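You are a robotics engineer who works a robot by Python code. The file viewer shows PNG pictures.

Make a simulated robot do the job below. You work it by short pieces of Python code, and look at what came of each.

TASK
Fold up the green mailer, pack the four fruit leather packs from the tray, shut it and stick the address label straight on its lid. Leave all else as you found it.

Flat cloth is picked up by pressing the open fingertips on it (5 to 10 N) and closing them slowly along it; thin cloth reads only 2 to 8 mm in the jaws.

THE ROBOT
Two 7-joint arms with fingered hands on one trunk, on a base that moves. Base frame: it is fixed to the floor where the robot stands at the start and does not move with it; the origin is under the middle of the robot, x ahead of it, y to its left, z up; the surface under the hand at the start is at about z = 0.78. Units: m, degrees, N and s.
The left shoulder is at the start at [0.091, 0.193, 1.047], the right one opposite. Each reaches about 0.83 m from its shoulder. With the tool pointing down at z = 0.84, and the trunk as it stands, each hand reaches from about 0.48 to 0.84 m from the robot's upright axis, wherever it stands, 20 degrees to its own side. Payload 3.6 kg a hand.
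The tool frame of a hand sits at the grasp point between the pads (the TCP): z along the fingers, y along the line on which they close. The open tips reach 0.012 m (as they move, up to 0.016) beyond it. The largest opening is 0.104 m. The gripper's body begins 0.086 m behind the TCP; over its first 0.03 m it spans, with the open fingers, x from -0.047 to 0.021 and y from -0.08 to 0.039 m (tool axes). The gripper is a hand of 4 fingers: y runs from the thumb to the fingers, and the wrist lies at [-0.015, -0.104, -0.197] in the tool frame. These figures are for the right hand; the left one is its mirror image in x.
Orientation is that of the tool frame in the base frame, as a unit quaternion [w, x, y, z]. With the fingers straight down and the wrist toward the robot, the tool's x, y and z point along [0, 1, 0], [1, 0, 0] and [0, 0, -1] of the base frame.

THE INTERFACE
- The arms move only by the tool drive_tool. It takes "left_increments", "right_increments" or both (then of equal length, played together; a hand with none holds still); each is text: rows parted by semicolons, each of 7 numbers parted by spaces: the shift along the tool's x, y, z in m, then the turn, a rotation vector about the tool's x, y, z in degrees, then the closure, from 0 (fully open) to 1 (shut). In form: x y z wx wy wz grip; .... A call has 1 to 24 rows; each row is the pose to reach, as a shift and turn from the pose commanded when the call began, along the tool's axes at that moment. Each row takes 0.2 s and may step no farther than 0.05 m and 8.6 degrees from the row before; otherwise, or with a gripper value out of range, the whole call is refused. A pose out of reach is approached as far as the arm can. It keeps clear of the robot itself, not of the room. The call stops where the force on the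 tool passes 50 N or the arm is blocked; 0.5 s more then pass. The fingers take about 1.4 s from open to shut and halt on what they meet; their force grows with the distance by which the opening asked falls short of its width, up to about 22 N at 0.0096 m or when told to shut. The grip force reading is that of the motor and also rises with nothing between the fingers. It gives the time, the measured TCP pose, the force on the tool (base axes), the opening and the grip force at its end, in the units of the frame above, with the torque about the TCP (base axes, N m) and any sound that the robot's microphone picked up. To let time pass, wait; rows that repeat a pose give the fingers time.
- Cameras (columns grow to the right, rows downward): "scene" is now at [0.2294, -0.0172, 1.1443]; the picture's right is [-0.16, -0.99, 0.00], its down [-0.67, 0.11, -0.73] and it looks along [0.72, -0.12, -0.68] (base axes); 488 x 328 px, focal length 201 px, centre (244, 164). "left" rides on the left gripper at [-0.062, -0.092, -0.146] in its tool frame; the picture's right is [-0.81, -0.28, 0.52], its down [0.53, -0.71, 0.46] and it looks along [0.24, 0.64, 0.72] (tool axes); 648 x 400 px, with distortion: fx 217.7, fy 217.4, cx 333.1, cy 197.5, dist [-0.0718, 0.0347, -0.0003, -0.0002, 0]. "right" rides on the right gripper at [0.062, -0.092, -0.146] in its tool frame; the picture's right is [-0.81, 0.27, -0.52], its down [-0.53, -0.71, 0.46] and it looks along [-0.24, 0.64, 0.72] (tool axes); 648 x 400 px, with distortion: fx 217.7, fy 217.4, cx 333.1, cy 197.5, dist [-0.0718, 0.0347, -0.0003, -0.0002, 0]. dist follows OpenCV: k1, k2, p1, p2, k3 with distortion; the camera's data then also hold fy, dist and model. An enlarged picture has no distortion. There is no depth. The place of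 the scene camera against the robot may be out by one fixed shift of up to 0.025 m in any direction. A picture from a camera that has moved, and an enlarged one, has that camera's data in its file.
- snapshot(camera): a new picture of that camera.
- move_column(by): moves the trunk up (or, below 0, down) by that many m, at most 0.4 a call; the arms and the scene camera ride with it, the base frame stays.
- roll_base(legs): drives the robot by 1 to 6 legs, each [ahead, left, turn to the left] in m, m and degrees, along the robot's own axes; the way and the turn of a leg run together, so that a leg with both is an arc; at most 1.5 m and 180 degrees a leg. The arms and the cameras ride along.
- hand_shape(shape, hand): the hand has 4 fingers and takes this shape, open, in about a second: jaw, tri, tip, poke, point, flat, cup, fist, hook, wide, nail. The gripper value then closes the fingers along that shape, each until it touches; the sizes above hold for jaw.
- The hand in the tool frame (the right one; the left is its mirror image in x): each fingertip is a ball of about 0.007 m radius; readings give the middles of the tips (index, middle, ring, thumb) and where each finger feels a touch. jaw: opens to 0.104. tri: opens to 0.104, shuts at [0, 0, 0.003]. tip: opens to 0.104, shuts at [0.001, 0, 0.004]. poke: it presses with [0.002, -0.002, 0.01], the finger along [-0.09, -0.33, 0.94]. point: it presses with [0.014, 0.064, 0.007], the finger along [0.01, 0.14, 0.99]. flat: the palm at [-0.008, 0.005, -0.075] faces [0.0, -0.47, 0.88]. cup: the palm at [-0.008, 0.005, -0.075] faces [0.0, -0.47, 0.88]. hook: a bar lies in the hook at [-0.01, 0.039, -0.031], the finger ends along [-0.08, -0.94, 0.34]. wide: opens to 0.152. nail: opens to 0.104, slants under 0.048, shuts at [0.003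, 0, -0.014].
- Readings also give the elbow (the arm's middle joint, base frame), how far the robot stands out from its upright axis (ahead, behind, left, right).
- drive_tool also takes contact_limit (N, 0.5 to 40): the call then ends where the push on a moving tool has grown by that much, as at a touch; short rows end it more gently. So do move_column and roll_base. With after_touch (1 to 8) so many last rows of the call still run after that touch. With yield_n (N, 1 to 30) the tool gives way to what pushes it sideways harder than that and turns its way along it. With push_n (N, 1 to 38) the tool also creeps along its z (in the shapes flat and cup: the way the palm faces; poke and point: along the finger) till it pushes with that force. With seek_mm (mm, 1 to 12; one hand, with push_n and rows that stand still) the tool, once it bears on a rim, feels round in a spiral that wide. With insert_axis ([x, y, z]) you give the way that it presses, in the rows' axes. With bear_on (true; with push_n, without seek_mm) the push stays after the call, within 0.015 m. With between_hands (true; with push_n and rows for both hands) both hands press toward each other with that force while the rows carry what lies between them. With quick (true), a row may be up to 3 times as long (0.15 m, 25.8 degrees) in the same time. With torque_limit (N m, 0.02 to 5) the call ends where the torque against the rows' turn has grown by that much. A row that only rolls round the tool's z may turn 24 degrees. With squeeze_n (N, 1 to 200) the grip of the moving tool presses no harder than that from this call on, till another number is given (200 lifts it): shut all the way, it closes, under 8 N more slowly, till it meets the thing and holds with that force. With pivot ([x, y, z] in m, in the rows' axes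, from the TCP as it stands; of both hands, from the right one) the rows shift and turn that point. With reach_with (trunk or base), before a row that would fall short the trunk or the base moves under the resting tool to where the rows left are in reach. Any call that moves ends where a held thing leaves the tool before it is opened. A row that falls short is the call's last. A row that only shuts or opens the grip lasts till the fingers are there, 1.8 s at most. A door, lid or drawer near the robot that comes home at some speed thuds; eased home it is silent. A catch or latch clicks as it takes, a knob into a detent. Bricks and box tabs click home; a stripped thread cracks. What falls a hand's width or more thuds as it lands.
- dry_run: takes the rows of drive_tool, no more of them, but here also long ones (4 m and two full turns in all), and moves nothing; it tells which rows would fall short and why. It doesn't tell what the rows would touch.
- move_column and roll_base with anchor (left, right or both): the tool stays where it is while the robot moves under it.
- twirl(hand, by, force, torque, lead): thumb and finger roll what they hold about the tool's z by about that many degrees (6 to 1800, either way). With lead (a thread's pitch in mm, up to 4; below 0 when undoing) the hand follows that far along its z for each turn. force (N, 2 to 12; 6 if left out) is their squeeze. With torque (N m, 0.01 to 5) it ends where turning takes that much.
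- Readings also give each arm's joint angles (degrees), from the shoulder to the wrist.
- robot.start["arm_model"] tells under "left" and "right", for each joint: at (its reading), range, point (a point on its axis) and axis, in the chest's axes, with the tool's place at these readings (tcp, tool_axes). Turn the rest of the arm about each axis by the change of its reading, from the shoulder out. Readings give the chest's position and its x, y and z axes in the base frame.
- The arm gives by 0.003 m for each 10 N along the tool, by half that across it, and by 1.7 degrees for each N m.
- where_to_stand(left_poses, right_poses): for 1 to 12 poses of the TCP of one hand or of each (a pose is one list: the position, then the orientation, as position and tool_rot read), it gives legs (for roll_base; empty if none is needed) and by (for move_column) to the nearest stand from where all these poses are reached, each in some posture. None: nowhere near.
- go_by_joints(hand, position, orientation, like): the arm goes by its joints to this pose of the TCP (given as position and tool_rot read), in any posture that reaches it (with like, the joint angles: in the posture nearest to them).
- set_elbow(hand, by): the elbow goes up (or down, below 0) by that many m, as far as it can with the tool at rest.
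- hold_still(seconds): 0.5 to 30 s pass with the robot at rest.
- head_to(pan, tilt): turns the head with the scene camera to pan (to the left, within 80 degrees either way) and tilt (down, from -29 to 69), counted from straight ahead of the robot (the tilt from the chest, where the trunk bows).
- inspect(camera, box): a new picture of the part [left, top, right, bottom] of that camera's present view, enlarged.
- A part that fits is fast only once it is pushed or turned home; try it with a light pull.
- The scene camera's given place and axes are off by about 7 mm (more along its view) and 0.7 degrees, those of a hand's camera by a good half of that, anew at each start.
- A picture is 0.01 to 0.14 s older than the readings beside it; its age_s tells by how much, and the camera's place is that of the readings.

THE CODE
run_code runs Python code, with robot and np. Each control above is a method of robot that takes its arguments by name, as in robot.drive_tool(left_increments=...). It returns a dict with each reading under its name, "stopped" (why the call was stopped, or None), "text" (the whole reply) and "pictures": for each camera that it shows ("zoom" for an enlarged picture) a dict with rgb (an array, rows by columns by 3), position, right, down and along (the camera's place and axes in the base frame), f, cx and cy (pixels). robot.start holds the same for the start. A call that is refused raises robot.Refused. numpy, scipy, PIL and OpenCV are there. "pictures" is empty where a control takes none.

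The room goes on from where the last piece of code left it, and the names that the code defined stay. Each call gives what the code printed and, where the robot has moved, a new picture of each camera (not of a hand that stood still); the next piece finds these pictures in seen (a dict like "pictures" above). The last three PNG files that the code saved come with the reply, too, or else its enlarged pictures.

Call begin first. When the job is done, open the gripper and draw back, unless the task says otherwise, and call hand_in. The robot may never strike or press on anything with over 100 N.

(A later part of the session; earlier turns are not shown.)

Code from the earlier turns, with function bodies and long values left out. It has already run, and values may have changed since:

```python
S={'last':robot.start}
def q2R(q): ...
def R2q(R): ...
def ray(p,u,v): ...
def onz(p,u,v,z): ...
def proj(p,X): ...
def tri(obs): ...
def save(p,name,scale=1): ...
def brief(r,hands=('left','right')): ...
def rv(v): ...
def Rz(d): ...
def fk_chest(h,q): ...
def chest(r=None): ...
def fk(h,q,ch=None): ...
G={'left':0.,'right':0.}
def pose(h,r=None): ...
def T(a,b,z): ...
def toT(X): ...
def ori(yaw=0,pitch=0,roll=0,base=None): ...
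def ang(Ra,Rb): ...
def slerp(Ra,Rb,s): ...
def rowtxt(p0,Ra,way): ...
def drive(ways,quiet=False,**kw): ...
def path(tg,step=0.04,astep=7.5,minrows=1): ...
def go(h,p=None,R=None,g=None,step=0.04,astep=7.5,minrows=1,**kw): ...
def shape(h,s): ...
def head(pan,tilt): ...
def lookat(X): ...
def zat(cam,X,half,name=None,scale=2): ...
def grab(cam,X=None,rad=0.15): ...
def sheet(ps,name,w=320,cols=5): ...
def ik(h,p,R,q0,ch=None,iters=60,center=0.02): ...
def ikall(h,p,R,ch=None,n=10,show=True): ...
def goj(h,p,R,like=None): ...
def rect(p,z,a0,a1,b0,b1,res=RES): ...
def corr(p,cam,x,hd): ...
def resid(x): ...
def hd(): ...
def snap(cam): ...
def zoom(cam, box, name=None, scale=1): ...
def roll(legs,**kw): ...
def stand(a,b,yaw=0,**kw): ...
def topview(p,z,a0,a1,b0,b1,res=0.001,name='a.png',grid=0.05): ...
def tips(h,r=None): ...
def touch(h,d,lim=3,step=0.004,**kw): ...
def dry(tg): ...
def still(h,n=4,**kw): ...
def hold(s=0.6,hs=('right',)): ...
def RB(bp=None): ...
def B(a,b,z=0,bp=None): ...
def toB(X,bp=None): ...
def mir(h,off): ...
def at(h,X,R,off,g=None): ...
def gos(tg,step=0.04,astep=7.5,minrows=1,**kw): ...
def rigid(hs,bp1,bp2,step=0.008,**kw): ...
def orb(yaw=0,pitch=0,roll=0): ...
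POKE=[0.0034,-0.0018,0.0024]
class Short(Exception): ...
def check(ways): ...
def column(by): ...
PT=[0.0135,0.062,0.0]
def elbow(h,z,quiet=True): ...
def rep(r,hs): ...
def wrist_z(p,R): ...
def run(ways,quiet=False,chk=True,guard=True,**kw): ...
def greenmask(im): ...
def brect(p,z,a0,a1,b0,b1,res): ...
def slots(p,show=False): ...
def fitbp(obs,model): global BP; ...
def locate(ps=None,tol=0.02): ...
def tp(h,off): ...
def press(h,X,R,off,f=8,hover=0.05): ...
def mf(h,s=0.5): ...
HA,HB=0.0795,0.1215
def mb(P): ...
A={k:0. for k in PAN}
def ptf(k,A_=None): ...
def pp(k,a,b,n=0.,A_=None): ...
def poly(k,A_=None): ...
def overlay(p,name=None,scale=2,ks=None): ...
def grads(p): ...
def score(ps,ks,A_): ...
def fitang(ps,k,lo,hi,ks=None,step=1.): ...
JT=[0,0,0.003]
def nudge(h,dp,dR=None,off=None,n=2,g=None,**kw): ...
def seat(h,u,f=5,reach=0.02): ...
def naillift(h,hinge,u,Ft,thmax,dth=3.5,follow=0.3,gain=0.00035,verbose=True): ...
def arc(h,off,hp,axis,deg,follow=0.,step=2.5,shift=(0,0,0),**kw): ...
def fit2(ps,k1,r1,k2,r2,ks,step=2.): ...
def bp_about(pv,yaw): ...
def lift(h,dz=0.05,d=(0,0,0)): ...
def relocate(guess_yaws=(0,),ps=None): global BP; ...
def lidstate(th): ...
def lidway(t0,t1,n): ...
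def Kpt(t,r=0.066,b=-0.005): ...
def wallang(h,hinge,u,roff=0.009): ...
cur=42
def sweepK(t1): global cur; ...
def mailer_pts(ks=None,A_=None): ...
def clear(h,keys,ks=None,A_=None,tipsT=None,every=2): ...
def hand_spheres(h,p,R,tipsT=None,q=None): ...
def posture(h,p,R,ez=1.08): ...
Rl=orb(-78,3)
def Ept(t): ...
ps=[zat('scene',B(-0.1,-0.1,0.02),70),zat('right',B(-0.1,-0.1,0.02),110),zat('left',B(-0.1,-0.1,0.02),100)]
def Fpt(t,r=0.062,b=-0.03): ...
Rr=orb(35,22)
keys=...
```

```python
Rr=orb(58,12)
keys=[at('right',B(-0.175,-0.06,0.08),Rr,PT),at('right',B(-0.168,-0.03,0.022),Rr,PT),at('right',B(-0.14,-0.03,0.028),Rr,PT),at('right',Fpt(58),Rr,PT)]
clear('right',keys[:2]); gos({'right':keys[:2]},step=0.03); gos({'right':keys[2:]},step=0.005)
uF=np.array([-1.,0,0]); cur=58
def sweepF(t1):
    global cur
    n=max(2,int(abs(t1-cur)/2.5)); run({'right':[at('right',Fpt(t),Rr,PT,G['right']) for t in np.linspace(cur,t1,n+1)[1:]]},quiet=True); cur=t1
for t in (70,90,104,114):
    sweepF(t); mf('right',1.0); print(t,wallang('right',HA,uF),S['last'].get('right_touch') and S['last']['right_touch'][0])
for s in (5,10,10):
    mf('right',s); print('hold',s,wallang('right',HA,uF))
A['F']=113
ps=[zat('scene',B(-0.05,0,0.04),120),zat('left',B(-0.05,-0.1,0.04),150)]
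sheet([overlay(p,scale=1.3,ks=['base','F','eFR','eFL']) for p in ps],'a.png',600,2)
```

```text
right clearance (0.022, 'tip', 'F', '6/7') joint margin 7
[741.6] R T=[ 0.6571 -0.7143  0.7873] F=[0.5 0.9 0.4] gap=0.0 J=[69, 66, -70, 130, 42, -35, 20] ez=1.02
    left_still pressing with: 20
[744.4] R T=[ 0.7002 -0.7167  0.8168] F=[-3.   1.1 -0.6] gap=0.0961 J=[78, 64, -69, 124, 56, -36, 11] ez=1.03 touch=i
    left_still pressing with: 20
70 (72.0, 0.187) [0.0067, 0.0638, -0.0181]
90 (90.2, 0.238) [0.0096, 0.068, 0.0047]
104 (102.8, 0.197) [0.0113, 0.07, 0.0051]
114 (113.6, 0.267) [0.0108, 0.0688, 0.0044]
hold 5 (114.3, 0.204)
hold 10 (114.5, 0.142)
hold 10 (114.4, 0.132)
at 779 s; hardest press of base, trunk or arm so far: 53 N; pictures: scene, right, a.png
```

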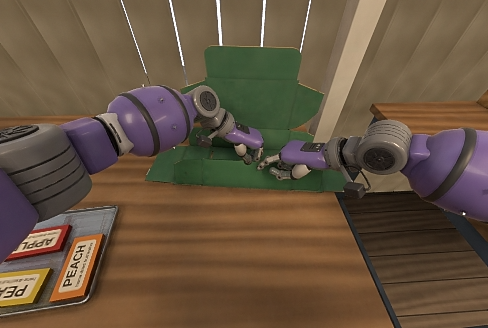

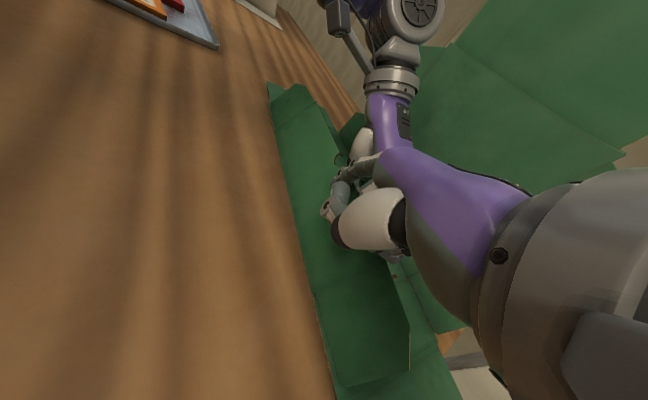

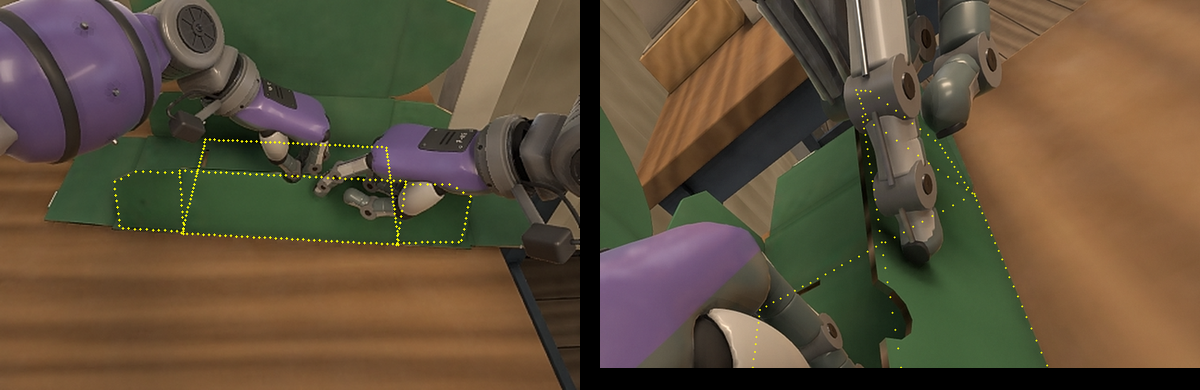

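```python
sweepF(78)
gos({'right':[at('right',B(-0.13,-0.08,0.12),Rr,PT),at('right',B(-0.10,-0.22,0.13),orb(62,8),PT)]},quiet=True)
ps=[zat('scene',B(-0.05,-0.05,0.04),110),zat('right',B(-0.05,-0.05,0.04),200),zat('left',B(-0.05,-0.1,0.04),150)]
fit2(ps,'F',(84,100),'eFR',(-4,14),['F','eFR','eFL'],step=2)
fit2(ps,'K',(80,98),'eKR',(-6,10),['K','eKR'],step=2)
sheet([overlay(p,scale=1,ks=['base','F','eFR','eFL','K','eKR']) for p in ps],'a.png',480,3)
```

```text
F 90.0 eFR 2.0
K 88.0 eKR 2.0
at 785 s; hardest press of base, trunk or arm so far: 53 N; pictures: scene, right, a.png
```

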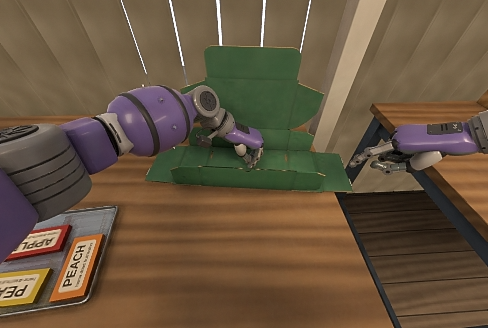

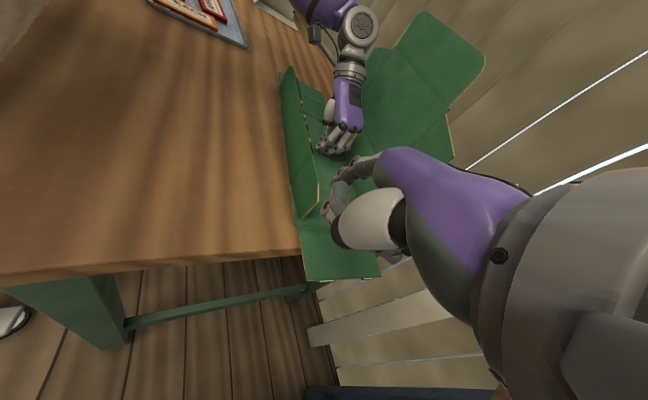

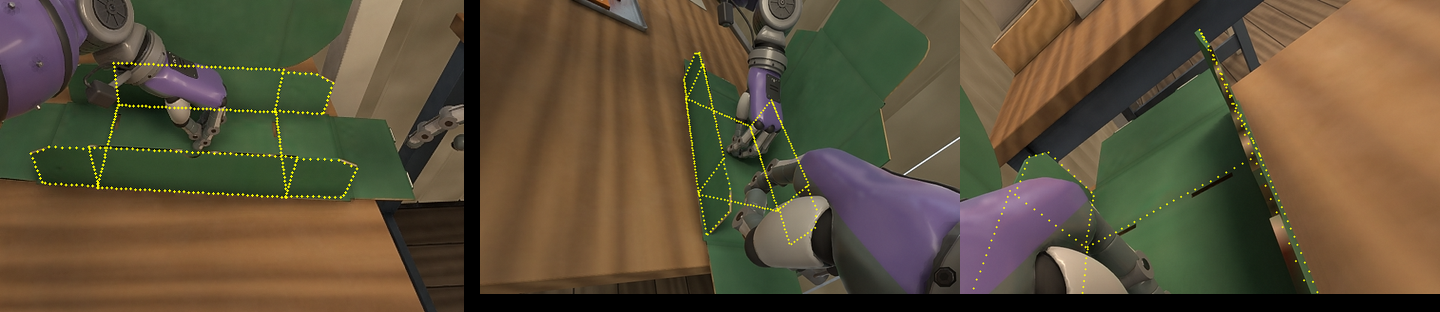

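```python
def earpt(k,t,x=0.055,z=0.03,n=-0.009):
    sa=-1 if k[1]=='F' else 1; sb=1 if k[2]=='L' else -1
    return B(*pp(k,sa*(HA+z),sb*(0.1195+x),n,{**A,k:t}))
def foldear(h,k,y0,y1,tmax=113,pitch=12,x=0.055,secs=20,t0=-10):
    def w(t): return at(h,earpt(k,t,x),orb(y0+(y1-y0)*np.clip(t/90,0,1),pitch),PT,G[h])
    p_,R_,_=w(t0); sb=1 if k[2]=='L' else -1
    keys=[(p_+RB()@[0,sb*0.04,0.06],R_,None),(p_+RB()@[0,sb*0.025,0],R_,None),(p_,R_,None)]
    assert clear(h,keys,every=1)>-0.002
    gos({h:keys},step=0.025,quiet=True)
    for a_,b_ in ((t0,25),(25,70),(70,tmax)):
        run({h:[w(t) for t in np.linspace(a_,b_,13)[1:]]},quiet=True); tc=S['last'].get(h+'_touch'); print(b_,np.round(mf(h,0.8),1),tc and tc[0])
    print('held',np.round(mf(h,secs),2))
    A[k]=tmax; pic=overlay(zat('scene',earpt(k,90),75),scale=1,ks=['base',k])
    run({h:[w(t) for t in np.linspace(tmax,72,9)[1:]]},quiet=True)
    lift(h,0.07,(0,sb*0.04,0)); return pic
pic=foldear('right','eFR',58,80)
ps=[zat('scene',B(-0.03,-0.12,0.04),75),zat('right',B(-0.03,-0.12,0.04),120)]
fitang(ps,'eFR',60,115)
sheet([pic]+[overlay(p,scale=1,ks=['base','F','eFR','K','eKR']) for p in ps],'a.png',480,3)
```

```text
right clearance (0.013, 'tip', 'eFR', '4/5') joint margin 33
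25 [-0.6 -0.5 -0.1] [0.0093, 0.0686, 0.0048]
70 [-0.2 -0.9 -0.2] [0.0099, 0.0686, 0.0049]
113 [-0.2 -0.8  0.1] [0.0195, 0.0681, 0.0051]
held [ 0.24 -0.53 -0.06]
eFR 88.0 peak/median 2.08
at 821 s; hardest press of base, trunk or arm so far: 53 N; pictures: scene, right, a.png
```

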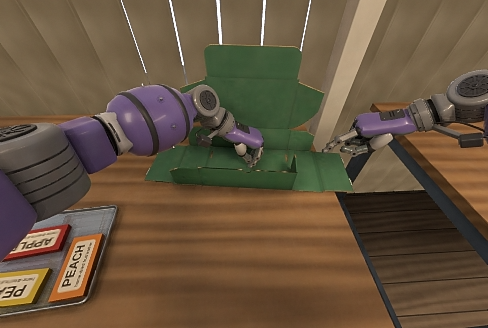

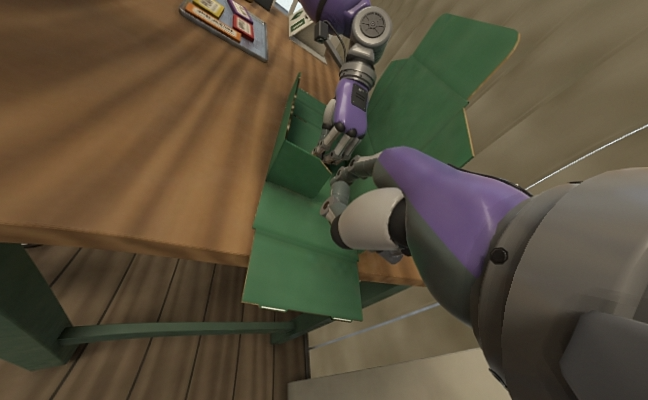

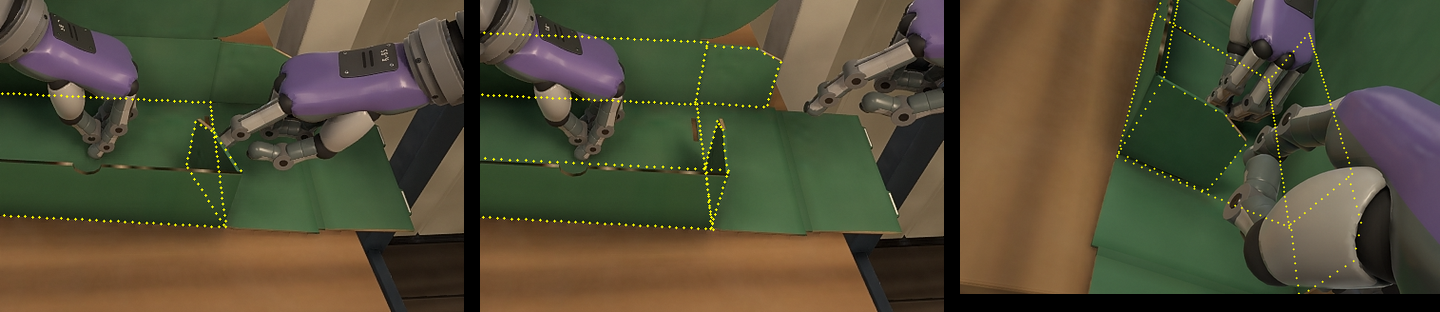

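```python
for yw in (50,60,70):
    p_,R_,_=at('right',earpt('eKR',-10,0.06),orb(yw,15),PT); q,e,m,el=ik('right',p_,R_,S['last']['right_joint angles']); print(yw,np.round(q),round(e,4))
pic=foldear('right','eKR',60,88,tmax=114,pitch=15,x=0.059)
ps=[zat('scene',B(0.03,-0.12,0.04),75),zat('right',B(0.03,-0.12,0.04),120)]
fitang(ps,'eKR',60,115)
sheet([pic]+[overlay(p,scale=1,ks=['base','F','eFR','K','eKR']) for p in ps],'a.png',480,3)
```

```text
50 [ 77.  45. -43.  64.  97. -49. -52.] 0.0
60 [ 83.  37. -35.  46.  98. -64. -71.] 0.0
70 [ 95.  28. -33.  20.  95. -77. -91.] 0.0103
right clearance (0.006, 'tip', 'eKR', '5/6') joint margin 39
25 [0.9 0.1 0.2] [0.0208, 0.059, -0.0199]
70 [ 0.7 -0.7 -0.3] [0.0186, 0.0677, 0.0046]
114 [-0.2 -1.2  0.1] [0.0094, 0.0683, 0.0058]
held [-0.11 -0.54 -0.04]
eKR 86.0 peak/median 1.31
at 858 s; hardest press of base, trunk or arm so far: 53 N; pictures: scene, right, a.png
```

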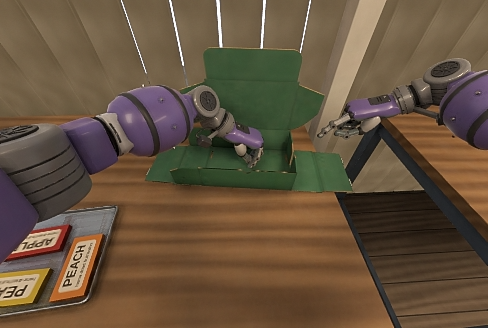

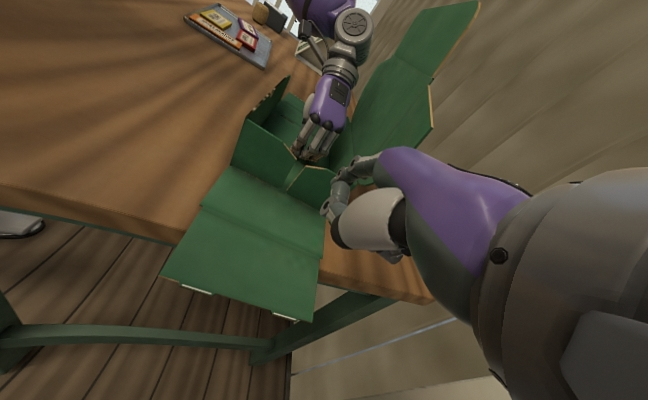

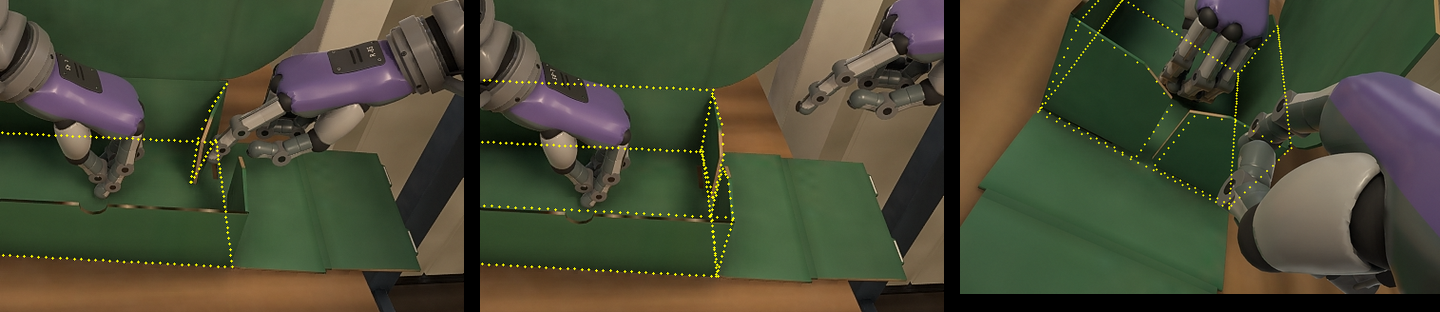

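```python
lift('left',0.03); press('left',B(-0.002,0.048,0.0),orb(-78,3),JT,f=22,hover=0.03)
gos({'right':[(B(-0.03,-0.27,0.13),orb(72,22),None)]},quiet=True)
shape('right','nail'); go('right',g=0.5,quiet=True); hold(0.5,()); NT=np.array(S['last']['right_fingertips'][3]); print(NT)
locate()
ps=[zat('scene',B(0.05,-0.05,0.14),130),zat('right',B(0.06,-0.12,0.1),200),zat('left',B(0.06,-0.12,0.1),200)]
fit2(ps,'K',(84,94),'lid',(-2,12),['K','lid','dR','dL','tuck','eKR'],step=1.5); fitang(ps,'dR',-10,15)
print('dust edge',pp('dR',0.223,-0.179),pp('dR',0.279,-0.179))
ps2=[zat('scene',B(0.0,-0.2,0.0),75),zat('right',B(0.0,-0.2,0.0),150)]
fit2(ps2,'oR',(-2,6),'iR',(-8,8),['oR','iR'],step=1); print(pp('iR',0,-0.282))
sheet([overlay(p,scale=1,ks=['base','K','lid','dR','tuck','eKR']) for p in ps[:2]]+[overlay(ps2[1],scale=1,ks=['oR','iR'])],'a.png',480,3)
```

```text
[862.4] L T=[ 0.8576 -0.5994  0.794 ] F=[ 0.3 -0.7  1. ] gap=0.0001 J=[103, 19, -83, 55, 111, -57, -63] ez=1.04
   STOP stopped in row 5 (left hand): the force on the tool changed by as much as was asked; the commanded pose now li
[863.7] L T=[ 0.8585 -0.601   0.7923] Fm=[-2.1  1.1 15.7] gap=0.0001 J=[102, 18, -83, 53, 111, -57, -64] ez=1.04
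    left_still pressing with: 22
right nail [[-0.0003, 0.0586, 0.0018], [-0.0089, -0.0049, -0.0482], [-0.0246, -0.0077, -0.0559], [0.001, -0.0552, 0.0037]] 0.0988
    left_still pressing with: 22
[ 0.0013 -0.0324 -0.0122]
BP [ 0.8545 -0.647  -6.3467] n 2 res mm [0.1 0.1]
K 91.5 lid 4.0
dR 2.0 peak/median 1.32
dust edge [ 0.0688 -0.179   0.1441] [ 0.0634 -0.179   0.1999]
oR -2.0 iR 5.0
[ 0.     -0.2818  0.0022]
at 867 s; hardest press of base, trunk or arm so far: 53 N; pictures: scene, right, left, a.png
```

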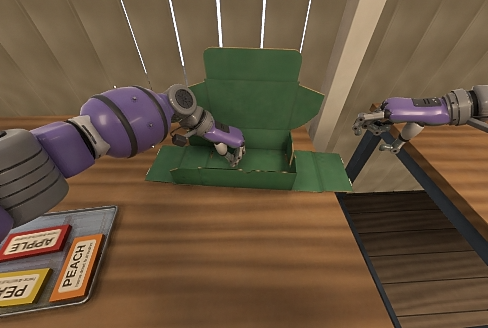

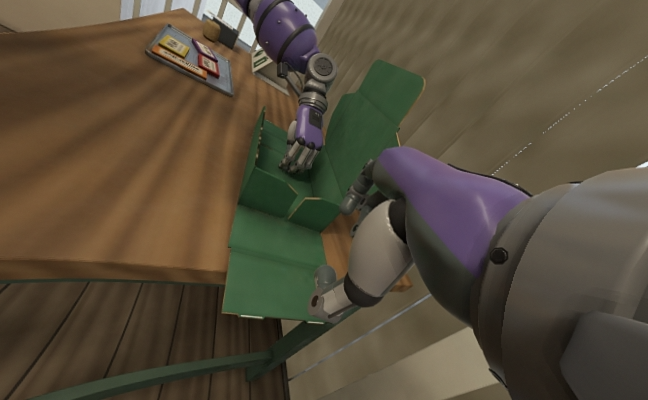

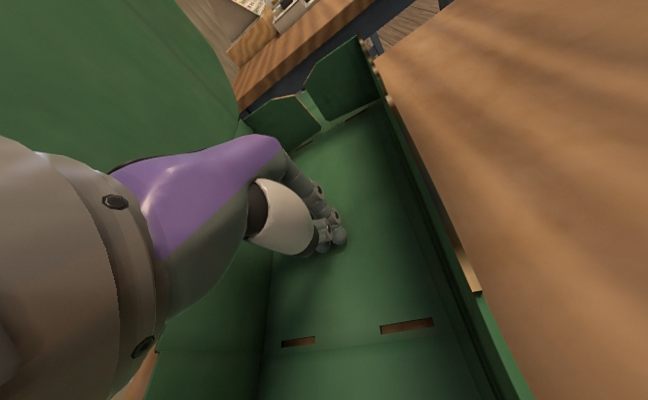

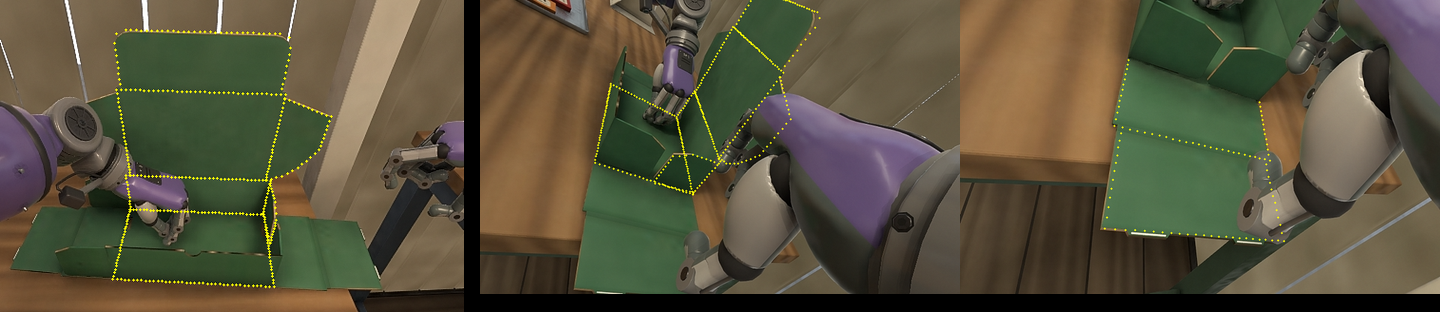

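```python
gos({'right':[(B(-0.08,-0.2,0.2),orb(40,25),None)]},quiet=True)
shape('right','point')
Rr=orb(35,35); X0=pp('lid',0.157+0.125,-0.075,0.009); print(X0)
keys=[at('right',B(*(X0+[-0.03,0,0])),Rr,PT),at('right',B(*X0),Rr,PT)]
clear('right',keys); gos({'right':keys},step=0.02,quiet=True)
go('right',pose('right')[0]+RB()@[0.026,0,0],step=0.004); print(mf('right',12),S['last'].get('right_touch'))
go('right',pose('right')[0]+RB()@[-0.07,-0.02,0],step=0.01,quiet=True)
gos({'right':[(B(-0.10,-0.24,0.17),orb(40,15),None)]},quiet=True)
ps=[zat('scene',B(0.05,-0.05,0.14),130),zat('right',B(0.06,-0.1,0.12),170)]
fit2(ps,'K',(82,94),'lid',(-4,8),['K','lid','dR','dL','tuck','eKR'],step=1.5); fitang(ps,'dR',-10,15)
print('dust edge',pp('dR',0.223,-0.179),pp('dR',0.279,-0.179))
sheet([overlay(p,scale=1.3,ks=['base','K','lid','dR','tuck','eKR']) for p in ps[:2]],'a.png',640,2)
```

```text
right point [[0.0139, 0.067, -0.0027], [-0.0088, -0.0084, -0.0522], [-0.0253, -0.0108, -0.0597], [0.0181, 0.0334, -0.0265]] 0.0
[ 0.0565 -0.075   0.2022]
right clearance (-0.001, 'tip', 'lid', '3/4') joint margin 19
[875.7] R T=[ 0.8884 -0.7665  0.9467] F=[ 0.3  0.2 -0.7] gap=0.0957 J=[89, 58, -63, 105, 41, -26, 35] ez=1.04
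    left_still pressing with: 22
[-0.0689 -0.0159 -0.06  ] None
K 83.5 lid 3.5
dR 2.0 peak/median 1.07
dust edge [ 0.0894 -0.179   0.1442] [ 0.0923 -0.179   0.2002]
at 891 s; hardest press of base, trunk or arm so far: 53 N; pictures: scene, right, a.png
```

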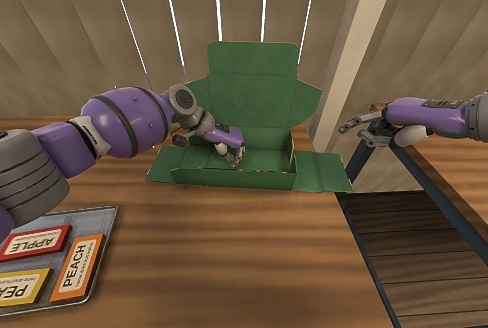

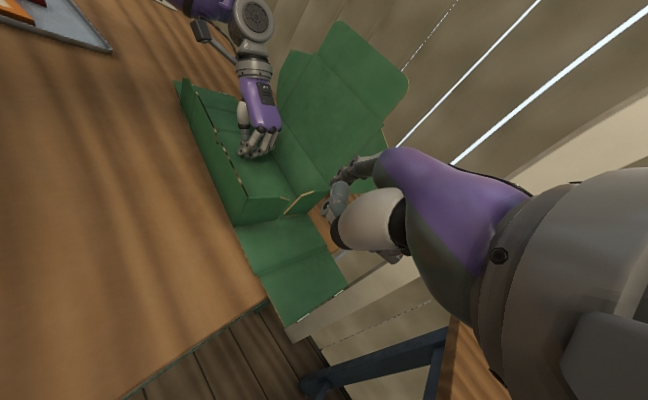

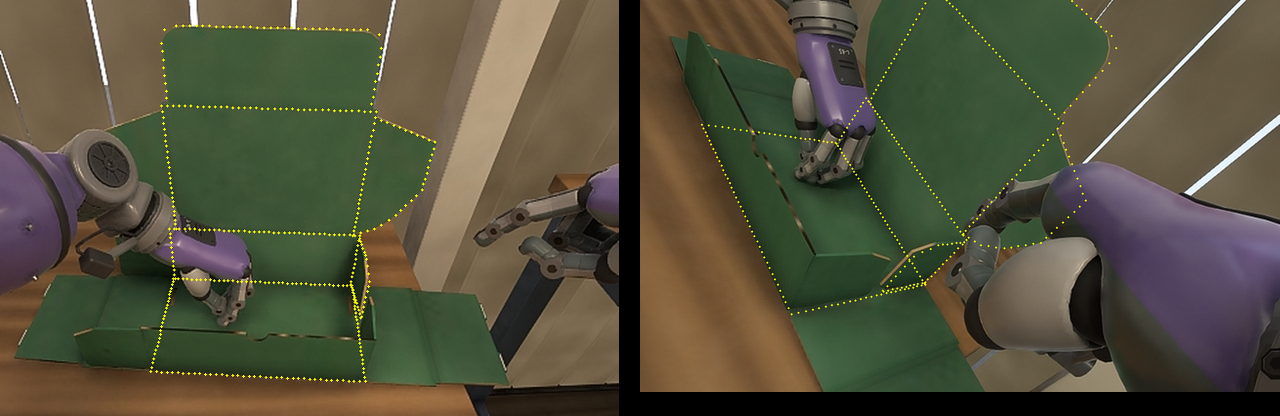

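```python
gos({'right':[(B(-0.03,-0.27,0.13),orb(72,22),None)]},quiet=True)
shape('right','nail'); go('right',g=0.5,quiet=True); hold(0.5,()); NT=np.array(S['last']['right_fingertips'][3])
A.update({'oR':0,'sR':0,'iR':0})
Rr=orb(72,25); a0=-0.005
gos({'right':[at('right',B(a0,-0.30,0.03),Rr,NT),at('right',B(a0,-0.30,-0.009),Rr,NT),at('right',B(a0,-0.267,-0.009),Rr,NT)]},step=0.012)
def sidest(s,th,bend=None):
    bend=18*min(1,th/18.) if bend is None else bend
    return {**A,'o'+s:th,'s'+s:bend/2,'i'+s:bend/2}
def sideway(h,sts,pitches,yaw,d=0.265):
    s=h[0].upper(); sb=1 if s=='L' else -1
    return [at(h,B(*pp('i'+s,a0,sb*d,-0.009,st)),orb(yaw,pt),NT,G[h]) for st,pt in zip(sts,pitches)]
for t0,t1 in ((0,18),(18,45),(45,70),(70,88)):
    ts=np.linspace(t0,t1,11)[1:]
    run({'right':sideway('right',[sidest('R',t) for t in ts],25-12*ts/90,72)},quiet=True); tc=S['last'].get('right_touch'); print(t1,np.round(mf('right'),1),tc)
    if not tc: break
A.update(sidest('R',t1))
ps=[zat('scene',B(0.0,-0.11,0.08),90),zat('left',B(0.0,-0.11,0.06),170)]
sheet([overlay(p,scale=1.3,ks=['base','oR','sR','iR']) for p in ps],'a.png',640,2)
```

```text
right nail [[0.0012, 0.0585, 0.0025], [-0.0094, -0.0051, -0.0473], [-0.0247, -0.0085, -0.0559], [0.0021, -0.0552, 0.0032]] 0.0991
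    left_still pressing with: 22
[900.5] R T=[ 0.8352 -0.8786  0.7752] F=[0.5 0.7 1.2] gap=0.0524 J=[81, 51, -62, 56, 139, -60, -94] ez=1.00
    left_still pressing with: 22
18 [ 0.3 -0.8 -0.7] [None, None, None, [0.0007, -0.0286, -0.0161]]
45 [-0.  -0.4 -0.1] [None, None, None, [0.0048, -0.0276, -0.0135]]
70 [ 0.4 -1.2 -0.4] [None, None, None, [0.003, -0.0268, -0.0109]]
88 [-0.3 -0.7  0.6] [None, None, None, [0.0083, -0.0306, -0.0043]]
at 913 s; hardest press of base, trunk or arm so far: 53 N; pictures: scene, right, a.png
```

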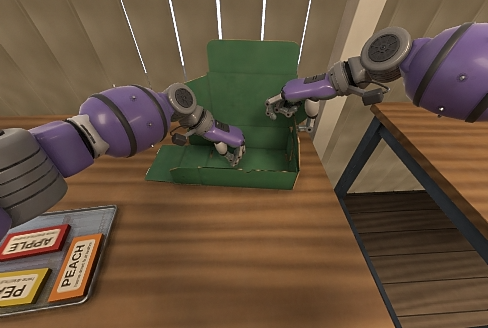

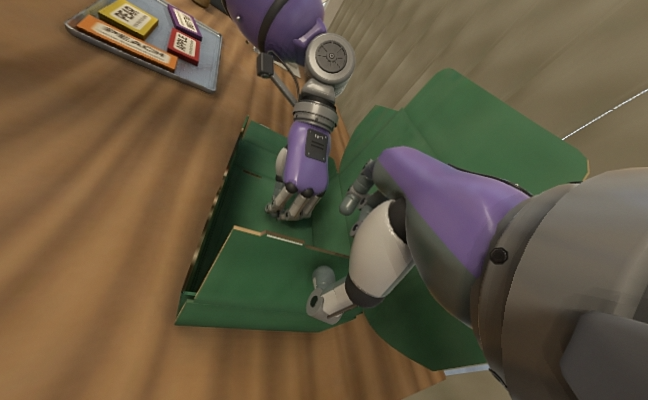

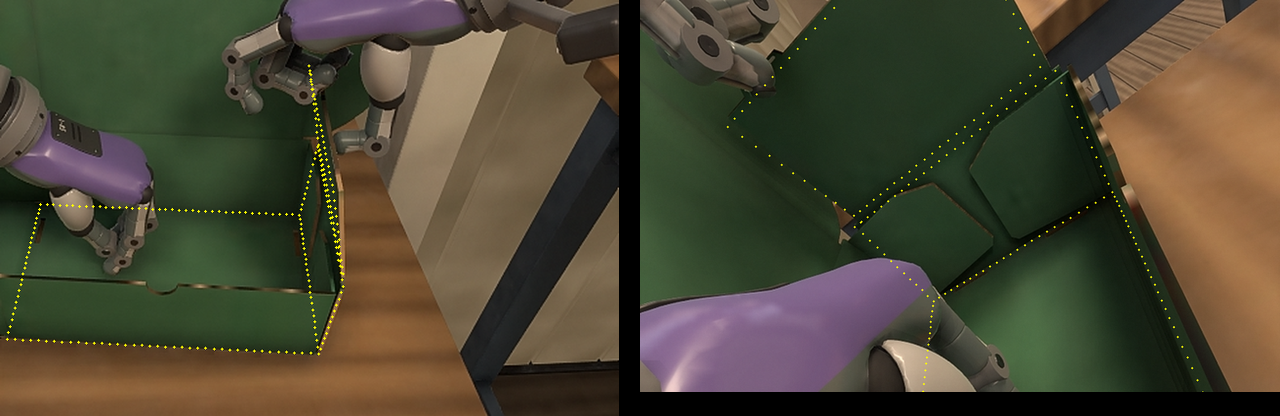

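```python
mf('right',15)
sts=[sidest('R',88-22*s,18*(1-s)) for s in np.linspace(0,1.15,9)[1:]]
run({'right':sideway('right',sts,[13]*8,72)},quiet=True); print(S['last'].get('right_touch'))
lift('right',0.05,(0,-0.02,0))
gos({'right':[(B(-0.01,-0.30,0.21),orb(80,5),None)]},quiet=True)
shape('right','jaw'); hold(0.5,())
ps=[zat('scene',B(0.0,-0.15,0.08),90),zat('left',B(0.0,-0.11,0.06),170),zat('right',B(0.0,-0.15,0.08),170)]
best=(-1,)
for o in np.arange(50,90,2.):
    for bd in np.arange(-4,20,3.):
        s=score(ps,['oR','iR'],sidest('R',o,bd))
        if s>best[0]: best=(s,o,bd)
print(best); A.update(sidest('R',best[1],best[2]))
sheet([overlay(p,scale=1,ks=['base','oR','sR','iR']) for p in ps],'a.png',480,3)
```

```text
None
right jaw [[0.0049, 0.0572, 0.0031], [-0.0113, 0.0519, 0.0038], [-0.0268, 0.0505, 0.0017], [0.0009, -0.0592, 0.0021]] 0.0985
    left_still pressing with: 22
(np.float64(23.261941155123235), np.float64(66.0), np.float64(-1.0))
at 935 s; hardest press of base, trunk or arm so far: 53 N; pictures: scene, right, a.png
```

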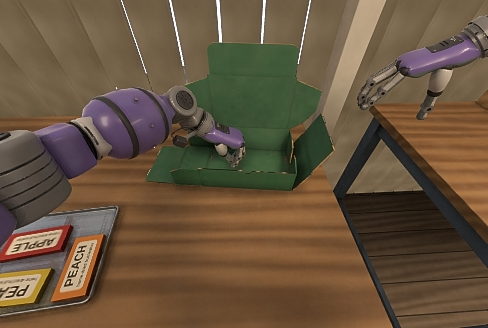

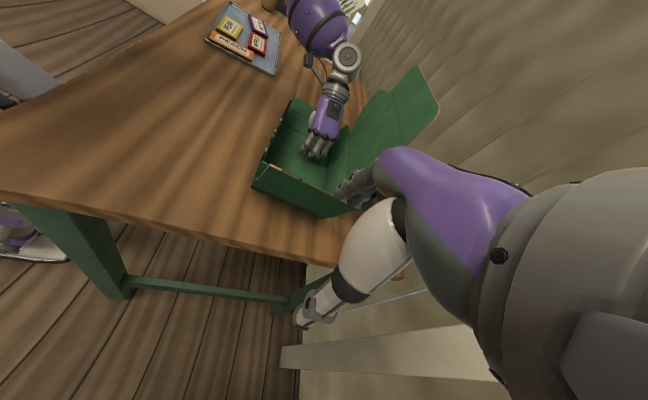

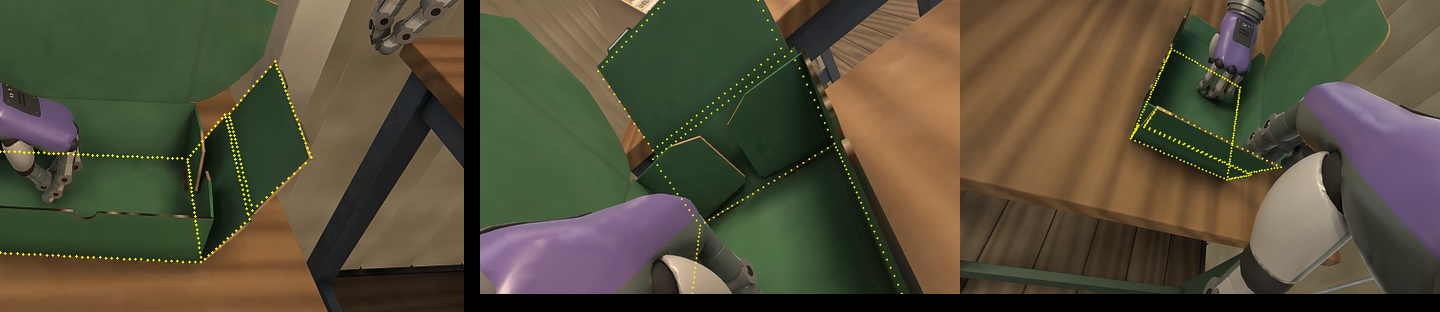

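```python
def FO(g): return np.array([-0.011,0.059-0.052*g,0.004])
def fingway(h,items,d=0.260):
    s=h[0].upper(); sb=1 if s=='L' else -1
    return [at(h,B(*pp('i'+s,0.0,sb*d,-0.009,st)),orb(-sb*yw,pt),FO(g),g) for st,yw,pt,g in items]
k0=fingway('right',[(sidest('R',58,0),80,8,0.)])[0]
keys=[(k0[0]+RB()@[0,-0.01,0.04],k0[1],0.),k0]
clear('right',keys); gos({'right':keys},quiet=True)
run({'right':fingway('right',[(sidest('R',t,18*(t-58)/32),80,8,0.) for t in np.linspace(58,90,11)[1:]])})
pics=[]
for b0,b1 in ((18,40),(40,65),(65,90)):
    run({'right':fingway('right',[(sidest('R',90,b),80+5*(b-18)/72,8-5*(b-18)/72,0.) for b in np.linspace(b0,b1,9)[1:]])},quiet=True)
    F=mf('right'); tc=S['last'].get('right_touch'); print(b1,np.round(F,1),[i for i,x in enumerate(tc or []) if x])
    A.update(sidest('R',90,b1)); pics.append(overlay(zat('scene',B(-0.04,-0.1,0.07),60),scale=1,ks=['base','oR','sR','iR']))
    if np.linalg.norm(F)>12: break
pics.append(snap('left'));pics.append(snap('right'))
sheet(pics,'a.png',480,3)
```

```text
right clearance (0.012, 'fing', 'iR', '3/4') joint margin 38
[941.2] R T=[ 0.8154 -0.8129  0.9163] F=[-0.1 -0.9 -0.3] gap=0.0963 J=[116, 56, -88, 82, 124, -59, -59] ez=1.11 touch=i
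    left_still pressing with: 22
40 [-0.2 -1.4  1.3] [1]
65 [-0.2 -1.8  1.5] [1]
90 [ 0.9 -0.3  1.9] [1]
at 951 s; hardest press of base, trunk or arm so far: 53 N; pictures: scene, right, a.png
```

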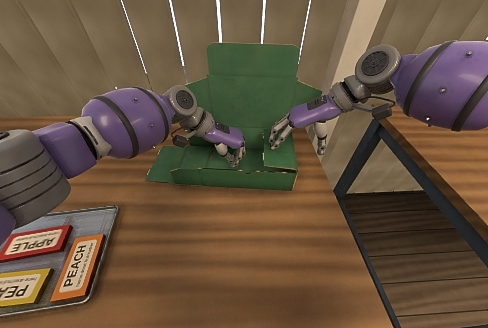

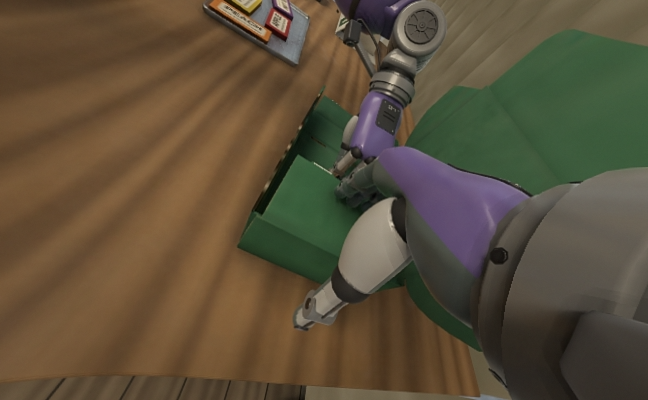

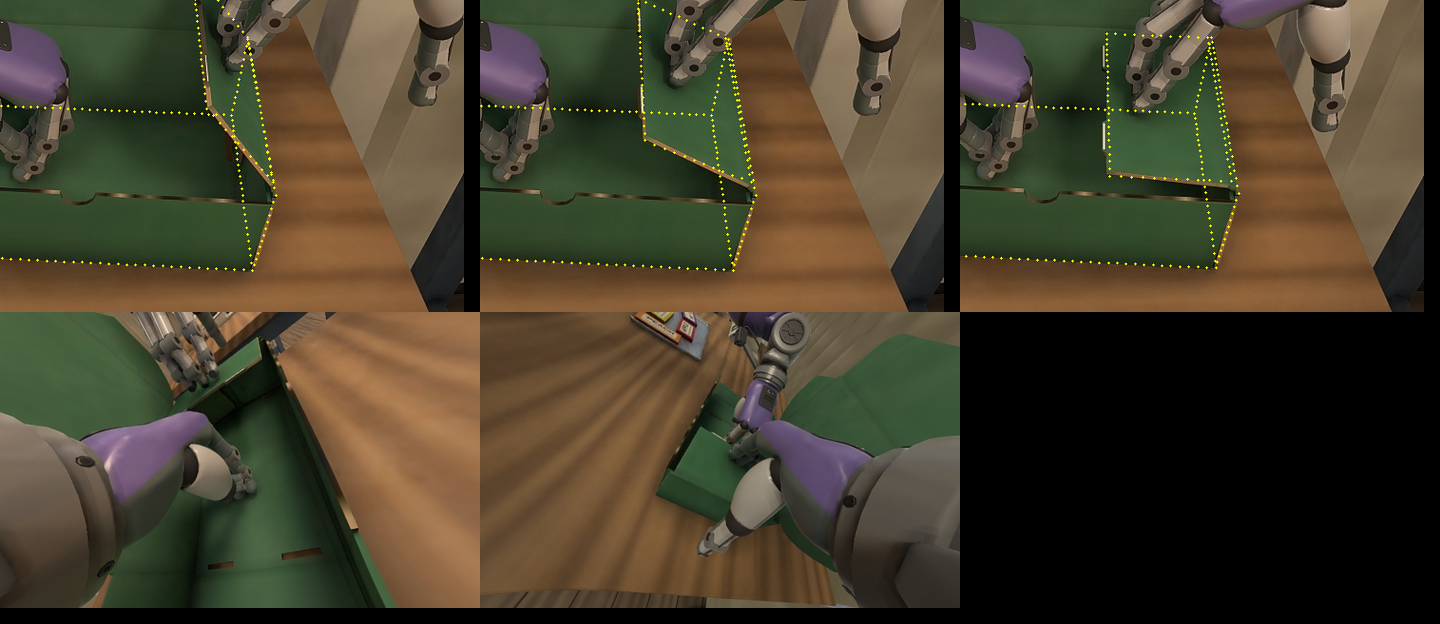

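```python
def gof(b): return float(np.interp(b,[90,120,150,165],[0,0.2,0.55,0.72]))
pics=[]
for b0,b1 in ((90,110),(110,130),(130,150),(150,165)):
    run({'right':fingway('right',[(sidest('R',90,b),85+4*(b-90)/75,3-3*(b-90)/75,gof(b)) for b in np.linspace(b0,b1,9)[1:]],d=0.258)},quiet=True)
    F=mf('right'); tc=S['last'].get('right_touch'); print(b1,np.round(F,1),[i for i,x in enumerate(tc or []) if x],np.round(toB(tips('right'))[[1,3]],3).tolist())
    A.update(sidest('R',90,b1)); pics.append(overlay(zat('scene',B(-0.04,-0.1,0.05),55),scale=1,ks=['base','oR','sR','iR']))
    if np.linalg.norm(F)>12: break
pics.append(zat('left',B(0,-0.1,0.04),110));pics.append(snap('right'))
sheet(pics,'a.png',480,3)
```

```text
110 [ 0.3 -0.2  1.9] [1] [[0.001, -0.063, 0.074], [-0.017, -0.169, 0.07]]
130 [0.4 1.3 1.7] [1] [[-0.0, -0.07, 0.055], [-0.014, -0.155, 0.054]]
150 [0.3 1.9 1.5] [0, 1] [[-0.0, -0.082, 0.039], [-0.013, -0.146, 0.039]]
165 [-0.4  2.   1.3] [0, 1] [[-0.001, -0.093, 0.032], [-0.012, -0.138, 0.034]]
at 963 s; hardest press of base, trunk or arm so far: 53 N; pictures: scene, right, a.png
```

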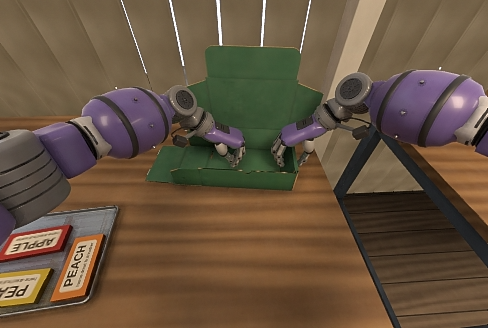

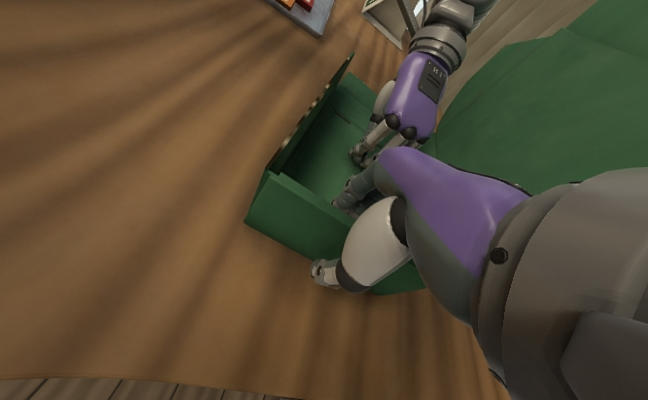

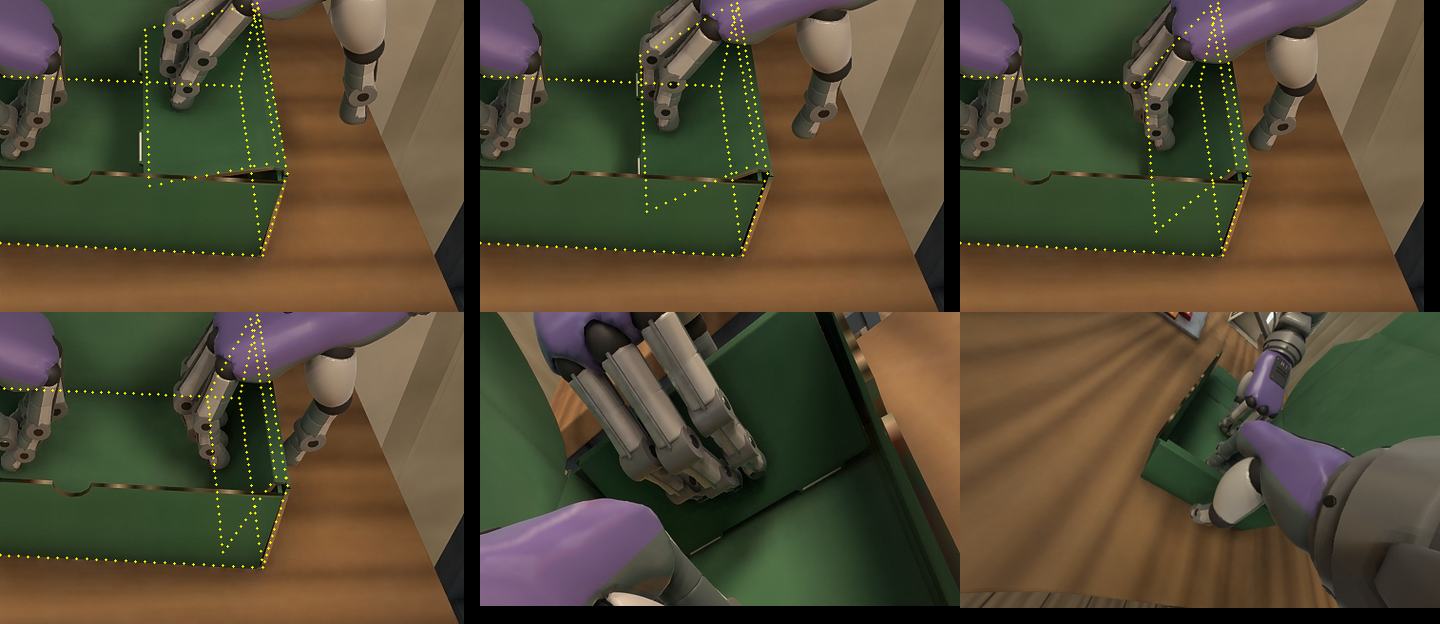

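```python
print(toB(pose('right')[0]))
p_,R_=pose('right'); pb=toB(p_)
r=gos({'right':[(B(pb[0],-0.1165,pb[2]-0.003),orb(90,0),0.88)]},minrows=10,squeeze_n=22); print(r['text'].split('\n')[-3:])
r=go('right',g=1.0); print([l for l in r['text'].split('\n') if 'sound' in l or 'click' in l or 'hear' in l])
hold(1.0,('right','left')); print(S['last']['right_grip_force'],np.round(toB(tips('right')),4))
sheet([zat('left',B(0,-0.11,0.02),90),zat('scene',B(-0.03,-0.11,0.05),50),zat('right',B(-0.06,-0.11,0.04),90)],'a.png',480,3)
```

```text
[-0.0119 -0.1152  0.0377]
[965.7] R T=[ 0.8305 -0.7601  0.816 ] F=[0.6 3.9 5.8] gap=0.0208 J=[109, 40, -92, 69, 120, -59, -67] ez=1.07 touch=imrt
    left_still pressing with: 22
['head pan, tilt: [-3.1, 46.2]', 'hardest press of base, trunk or arm so far: 53 N', 'stops so far: 2']
[966.3] R T=[ 0.8303 -0.7602  0.8158] Fm=[0.6 3.5 5.3] gap=0.0215 J=[109, 40, -92, 69, 120, -59, -67] ez=1.07 touch=imrt
    left_still pressing with: 22
[]
[967.3] R T=[ 0.8302 -0.7606  0.8157] Fm=[-0.1  2.7  5.3] gap=0.0209 J=[109, 40, -92, 69, 120, -59, -67] ez=1.07 touch=imrt
[967.3] L T=[ 0.8597 -0.6015  0.7927] Fm=[ 0.1 -0.4 21.3] gap=0.0001 J=[102, 19, -83, 54, 111, -57, -64] ez=1.03 touch=m
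    left_still pressing with: 22
22.1 [[-0.0172 -0.0984  0.0335]
 [-0.0003 -0.0975  0.0318]
 [ 0.0152 -0.0988  0.0356]
 [-0.0123 -0.1277  0.0344]]
at 967 s; hardest press of base, trunk or arm so far: 53 N; pictures: scene, right, a.png
```

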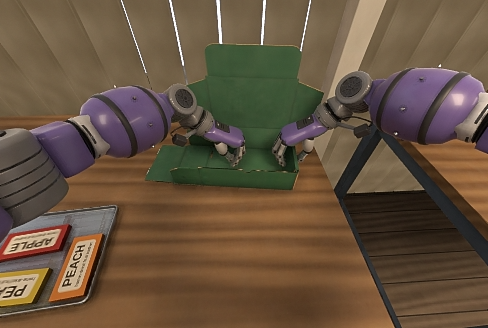

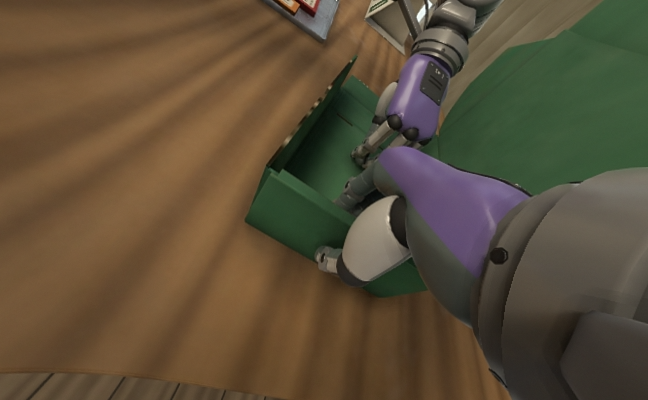

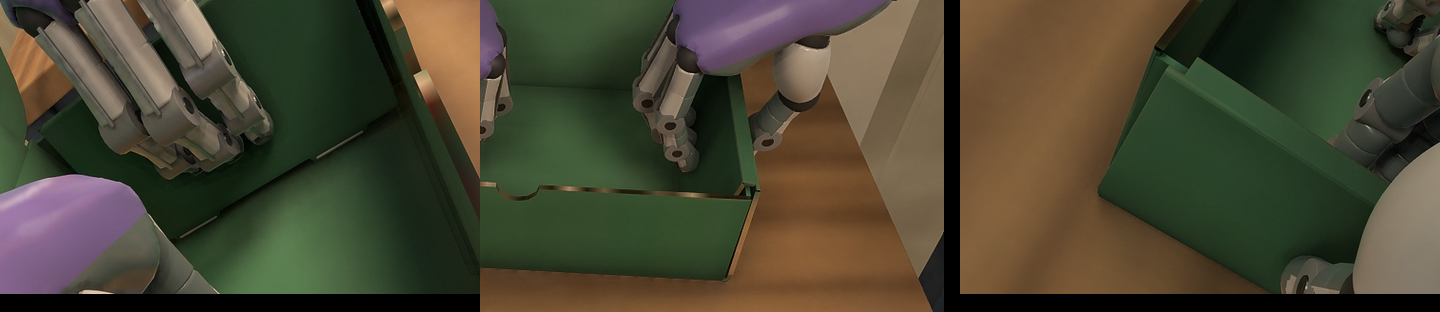

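```python
zat('scene',B(-0.076,-0.118,0.075),14,'a.png',1.5)
zat('right',B(-0.076,-0.118,0.072),40,'b.png',1.2)
zat('left',B(-0.035,-0.1,0.003),45,'c.png',1.2);
```

```text
at 967 s; hardest press of base, trunk or arm so far: 53 N; pictures: a.png, b.png, c.png
```

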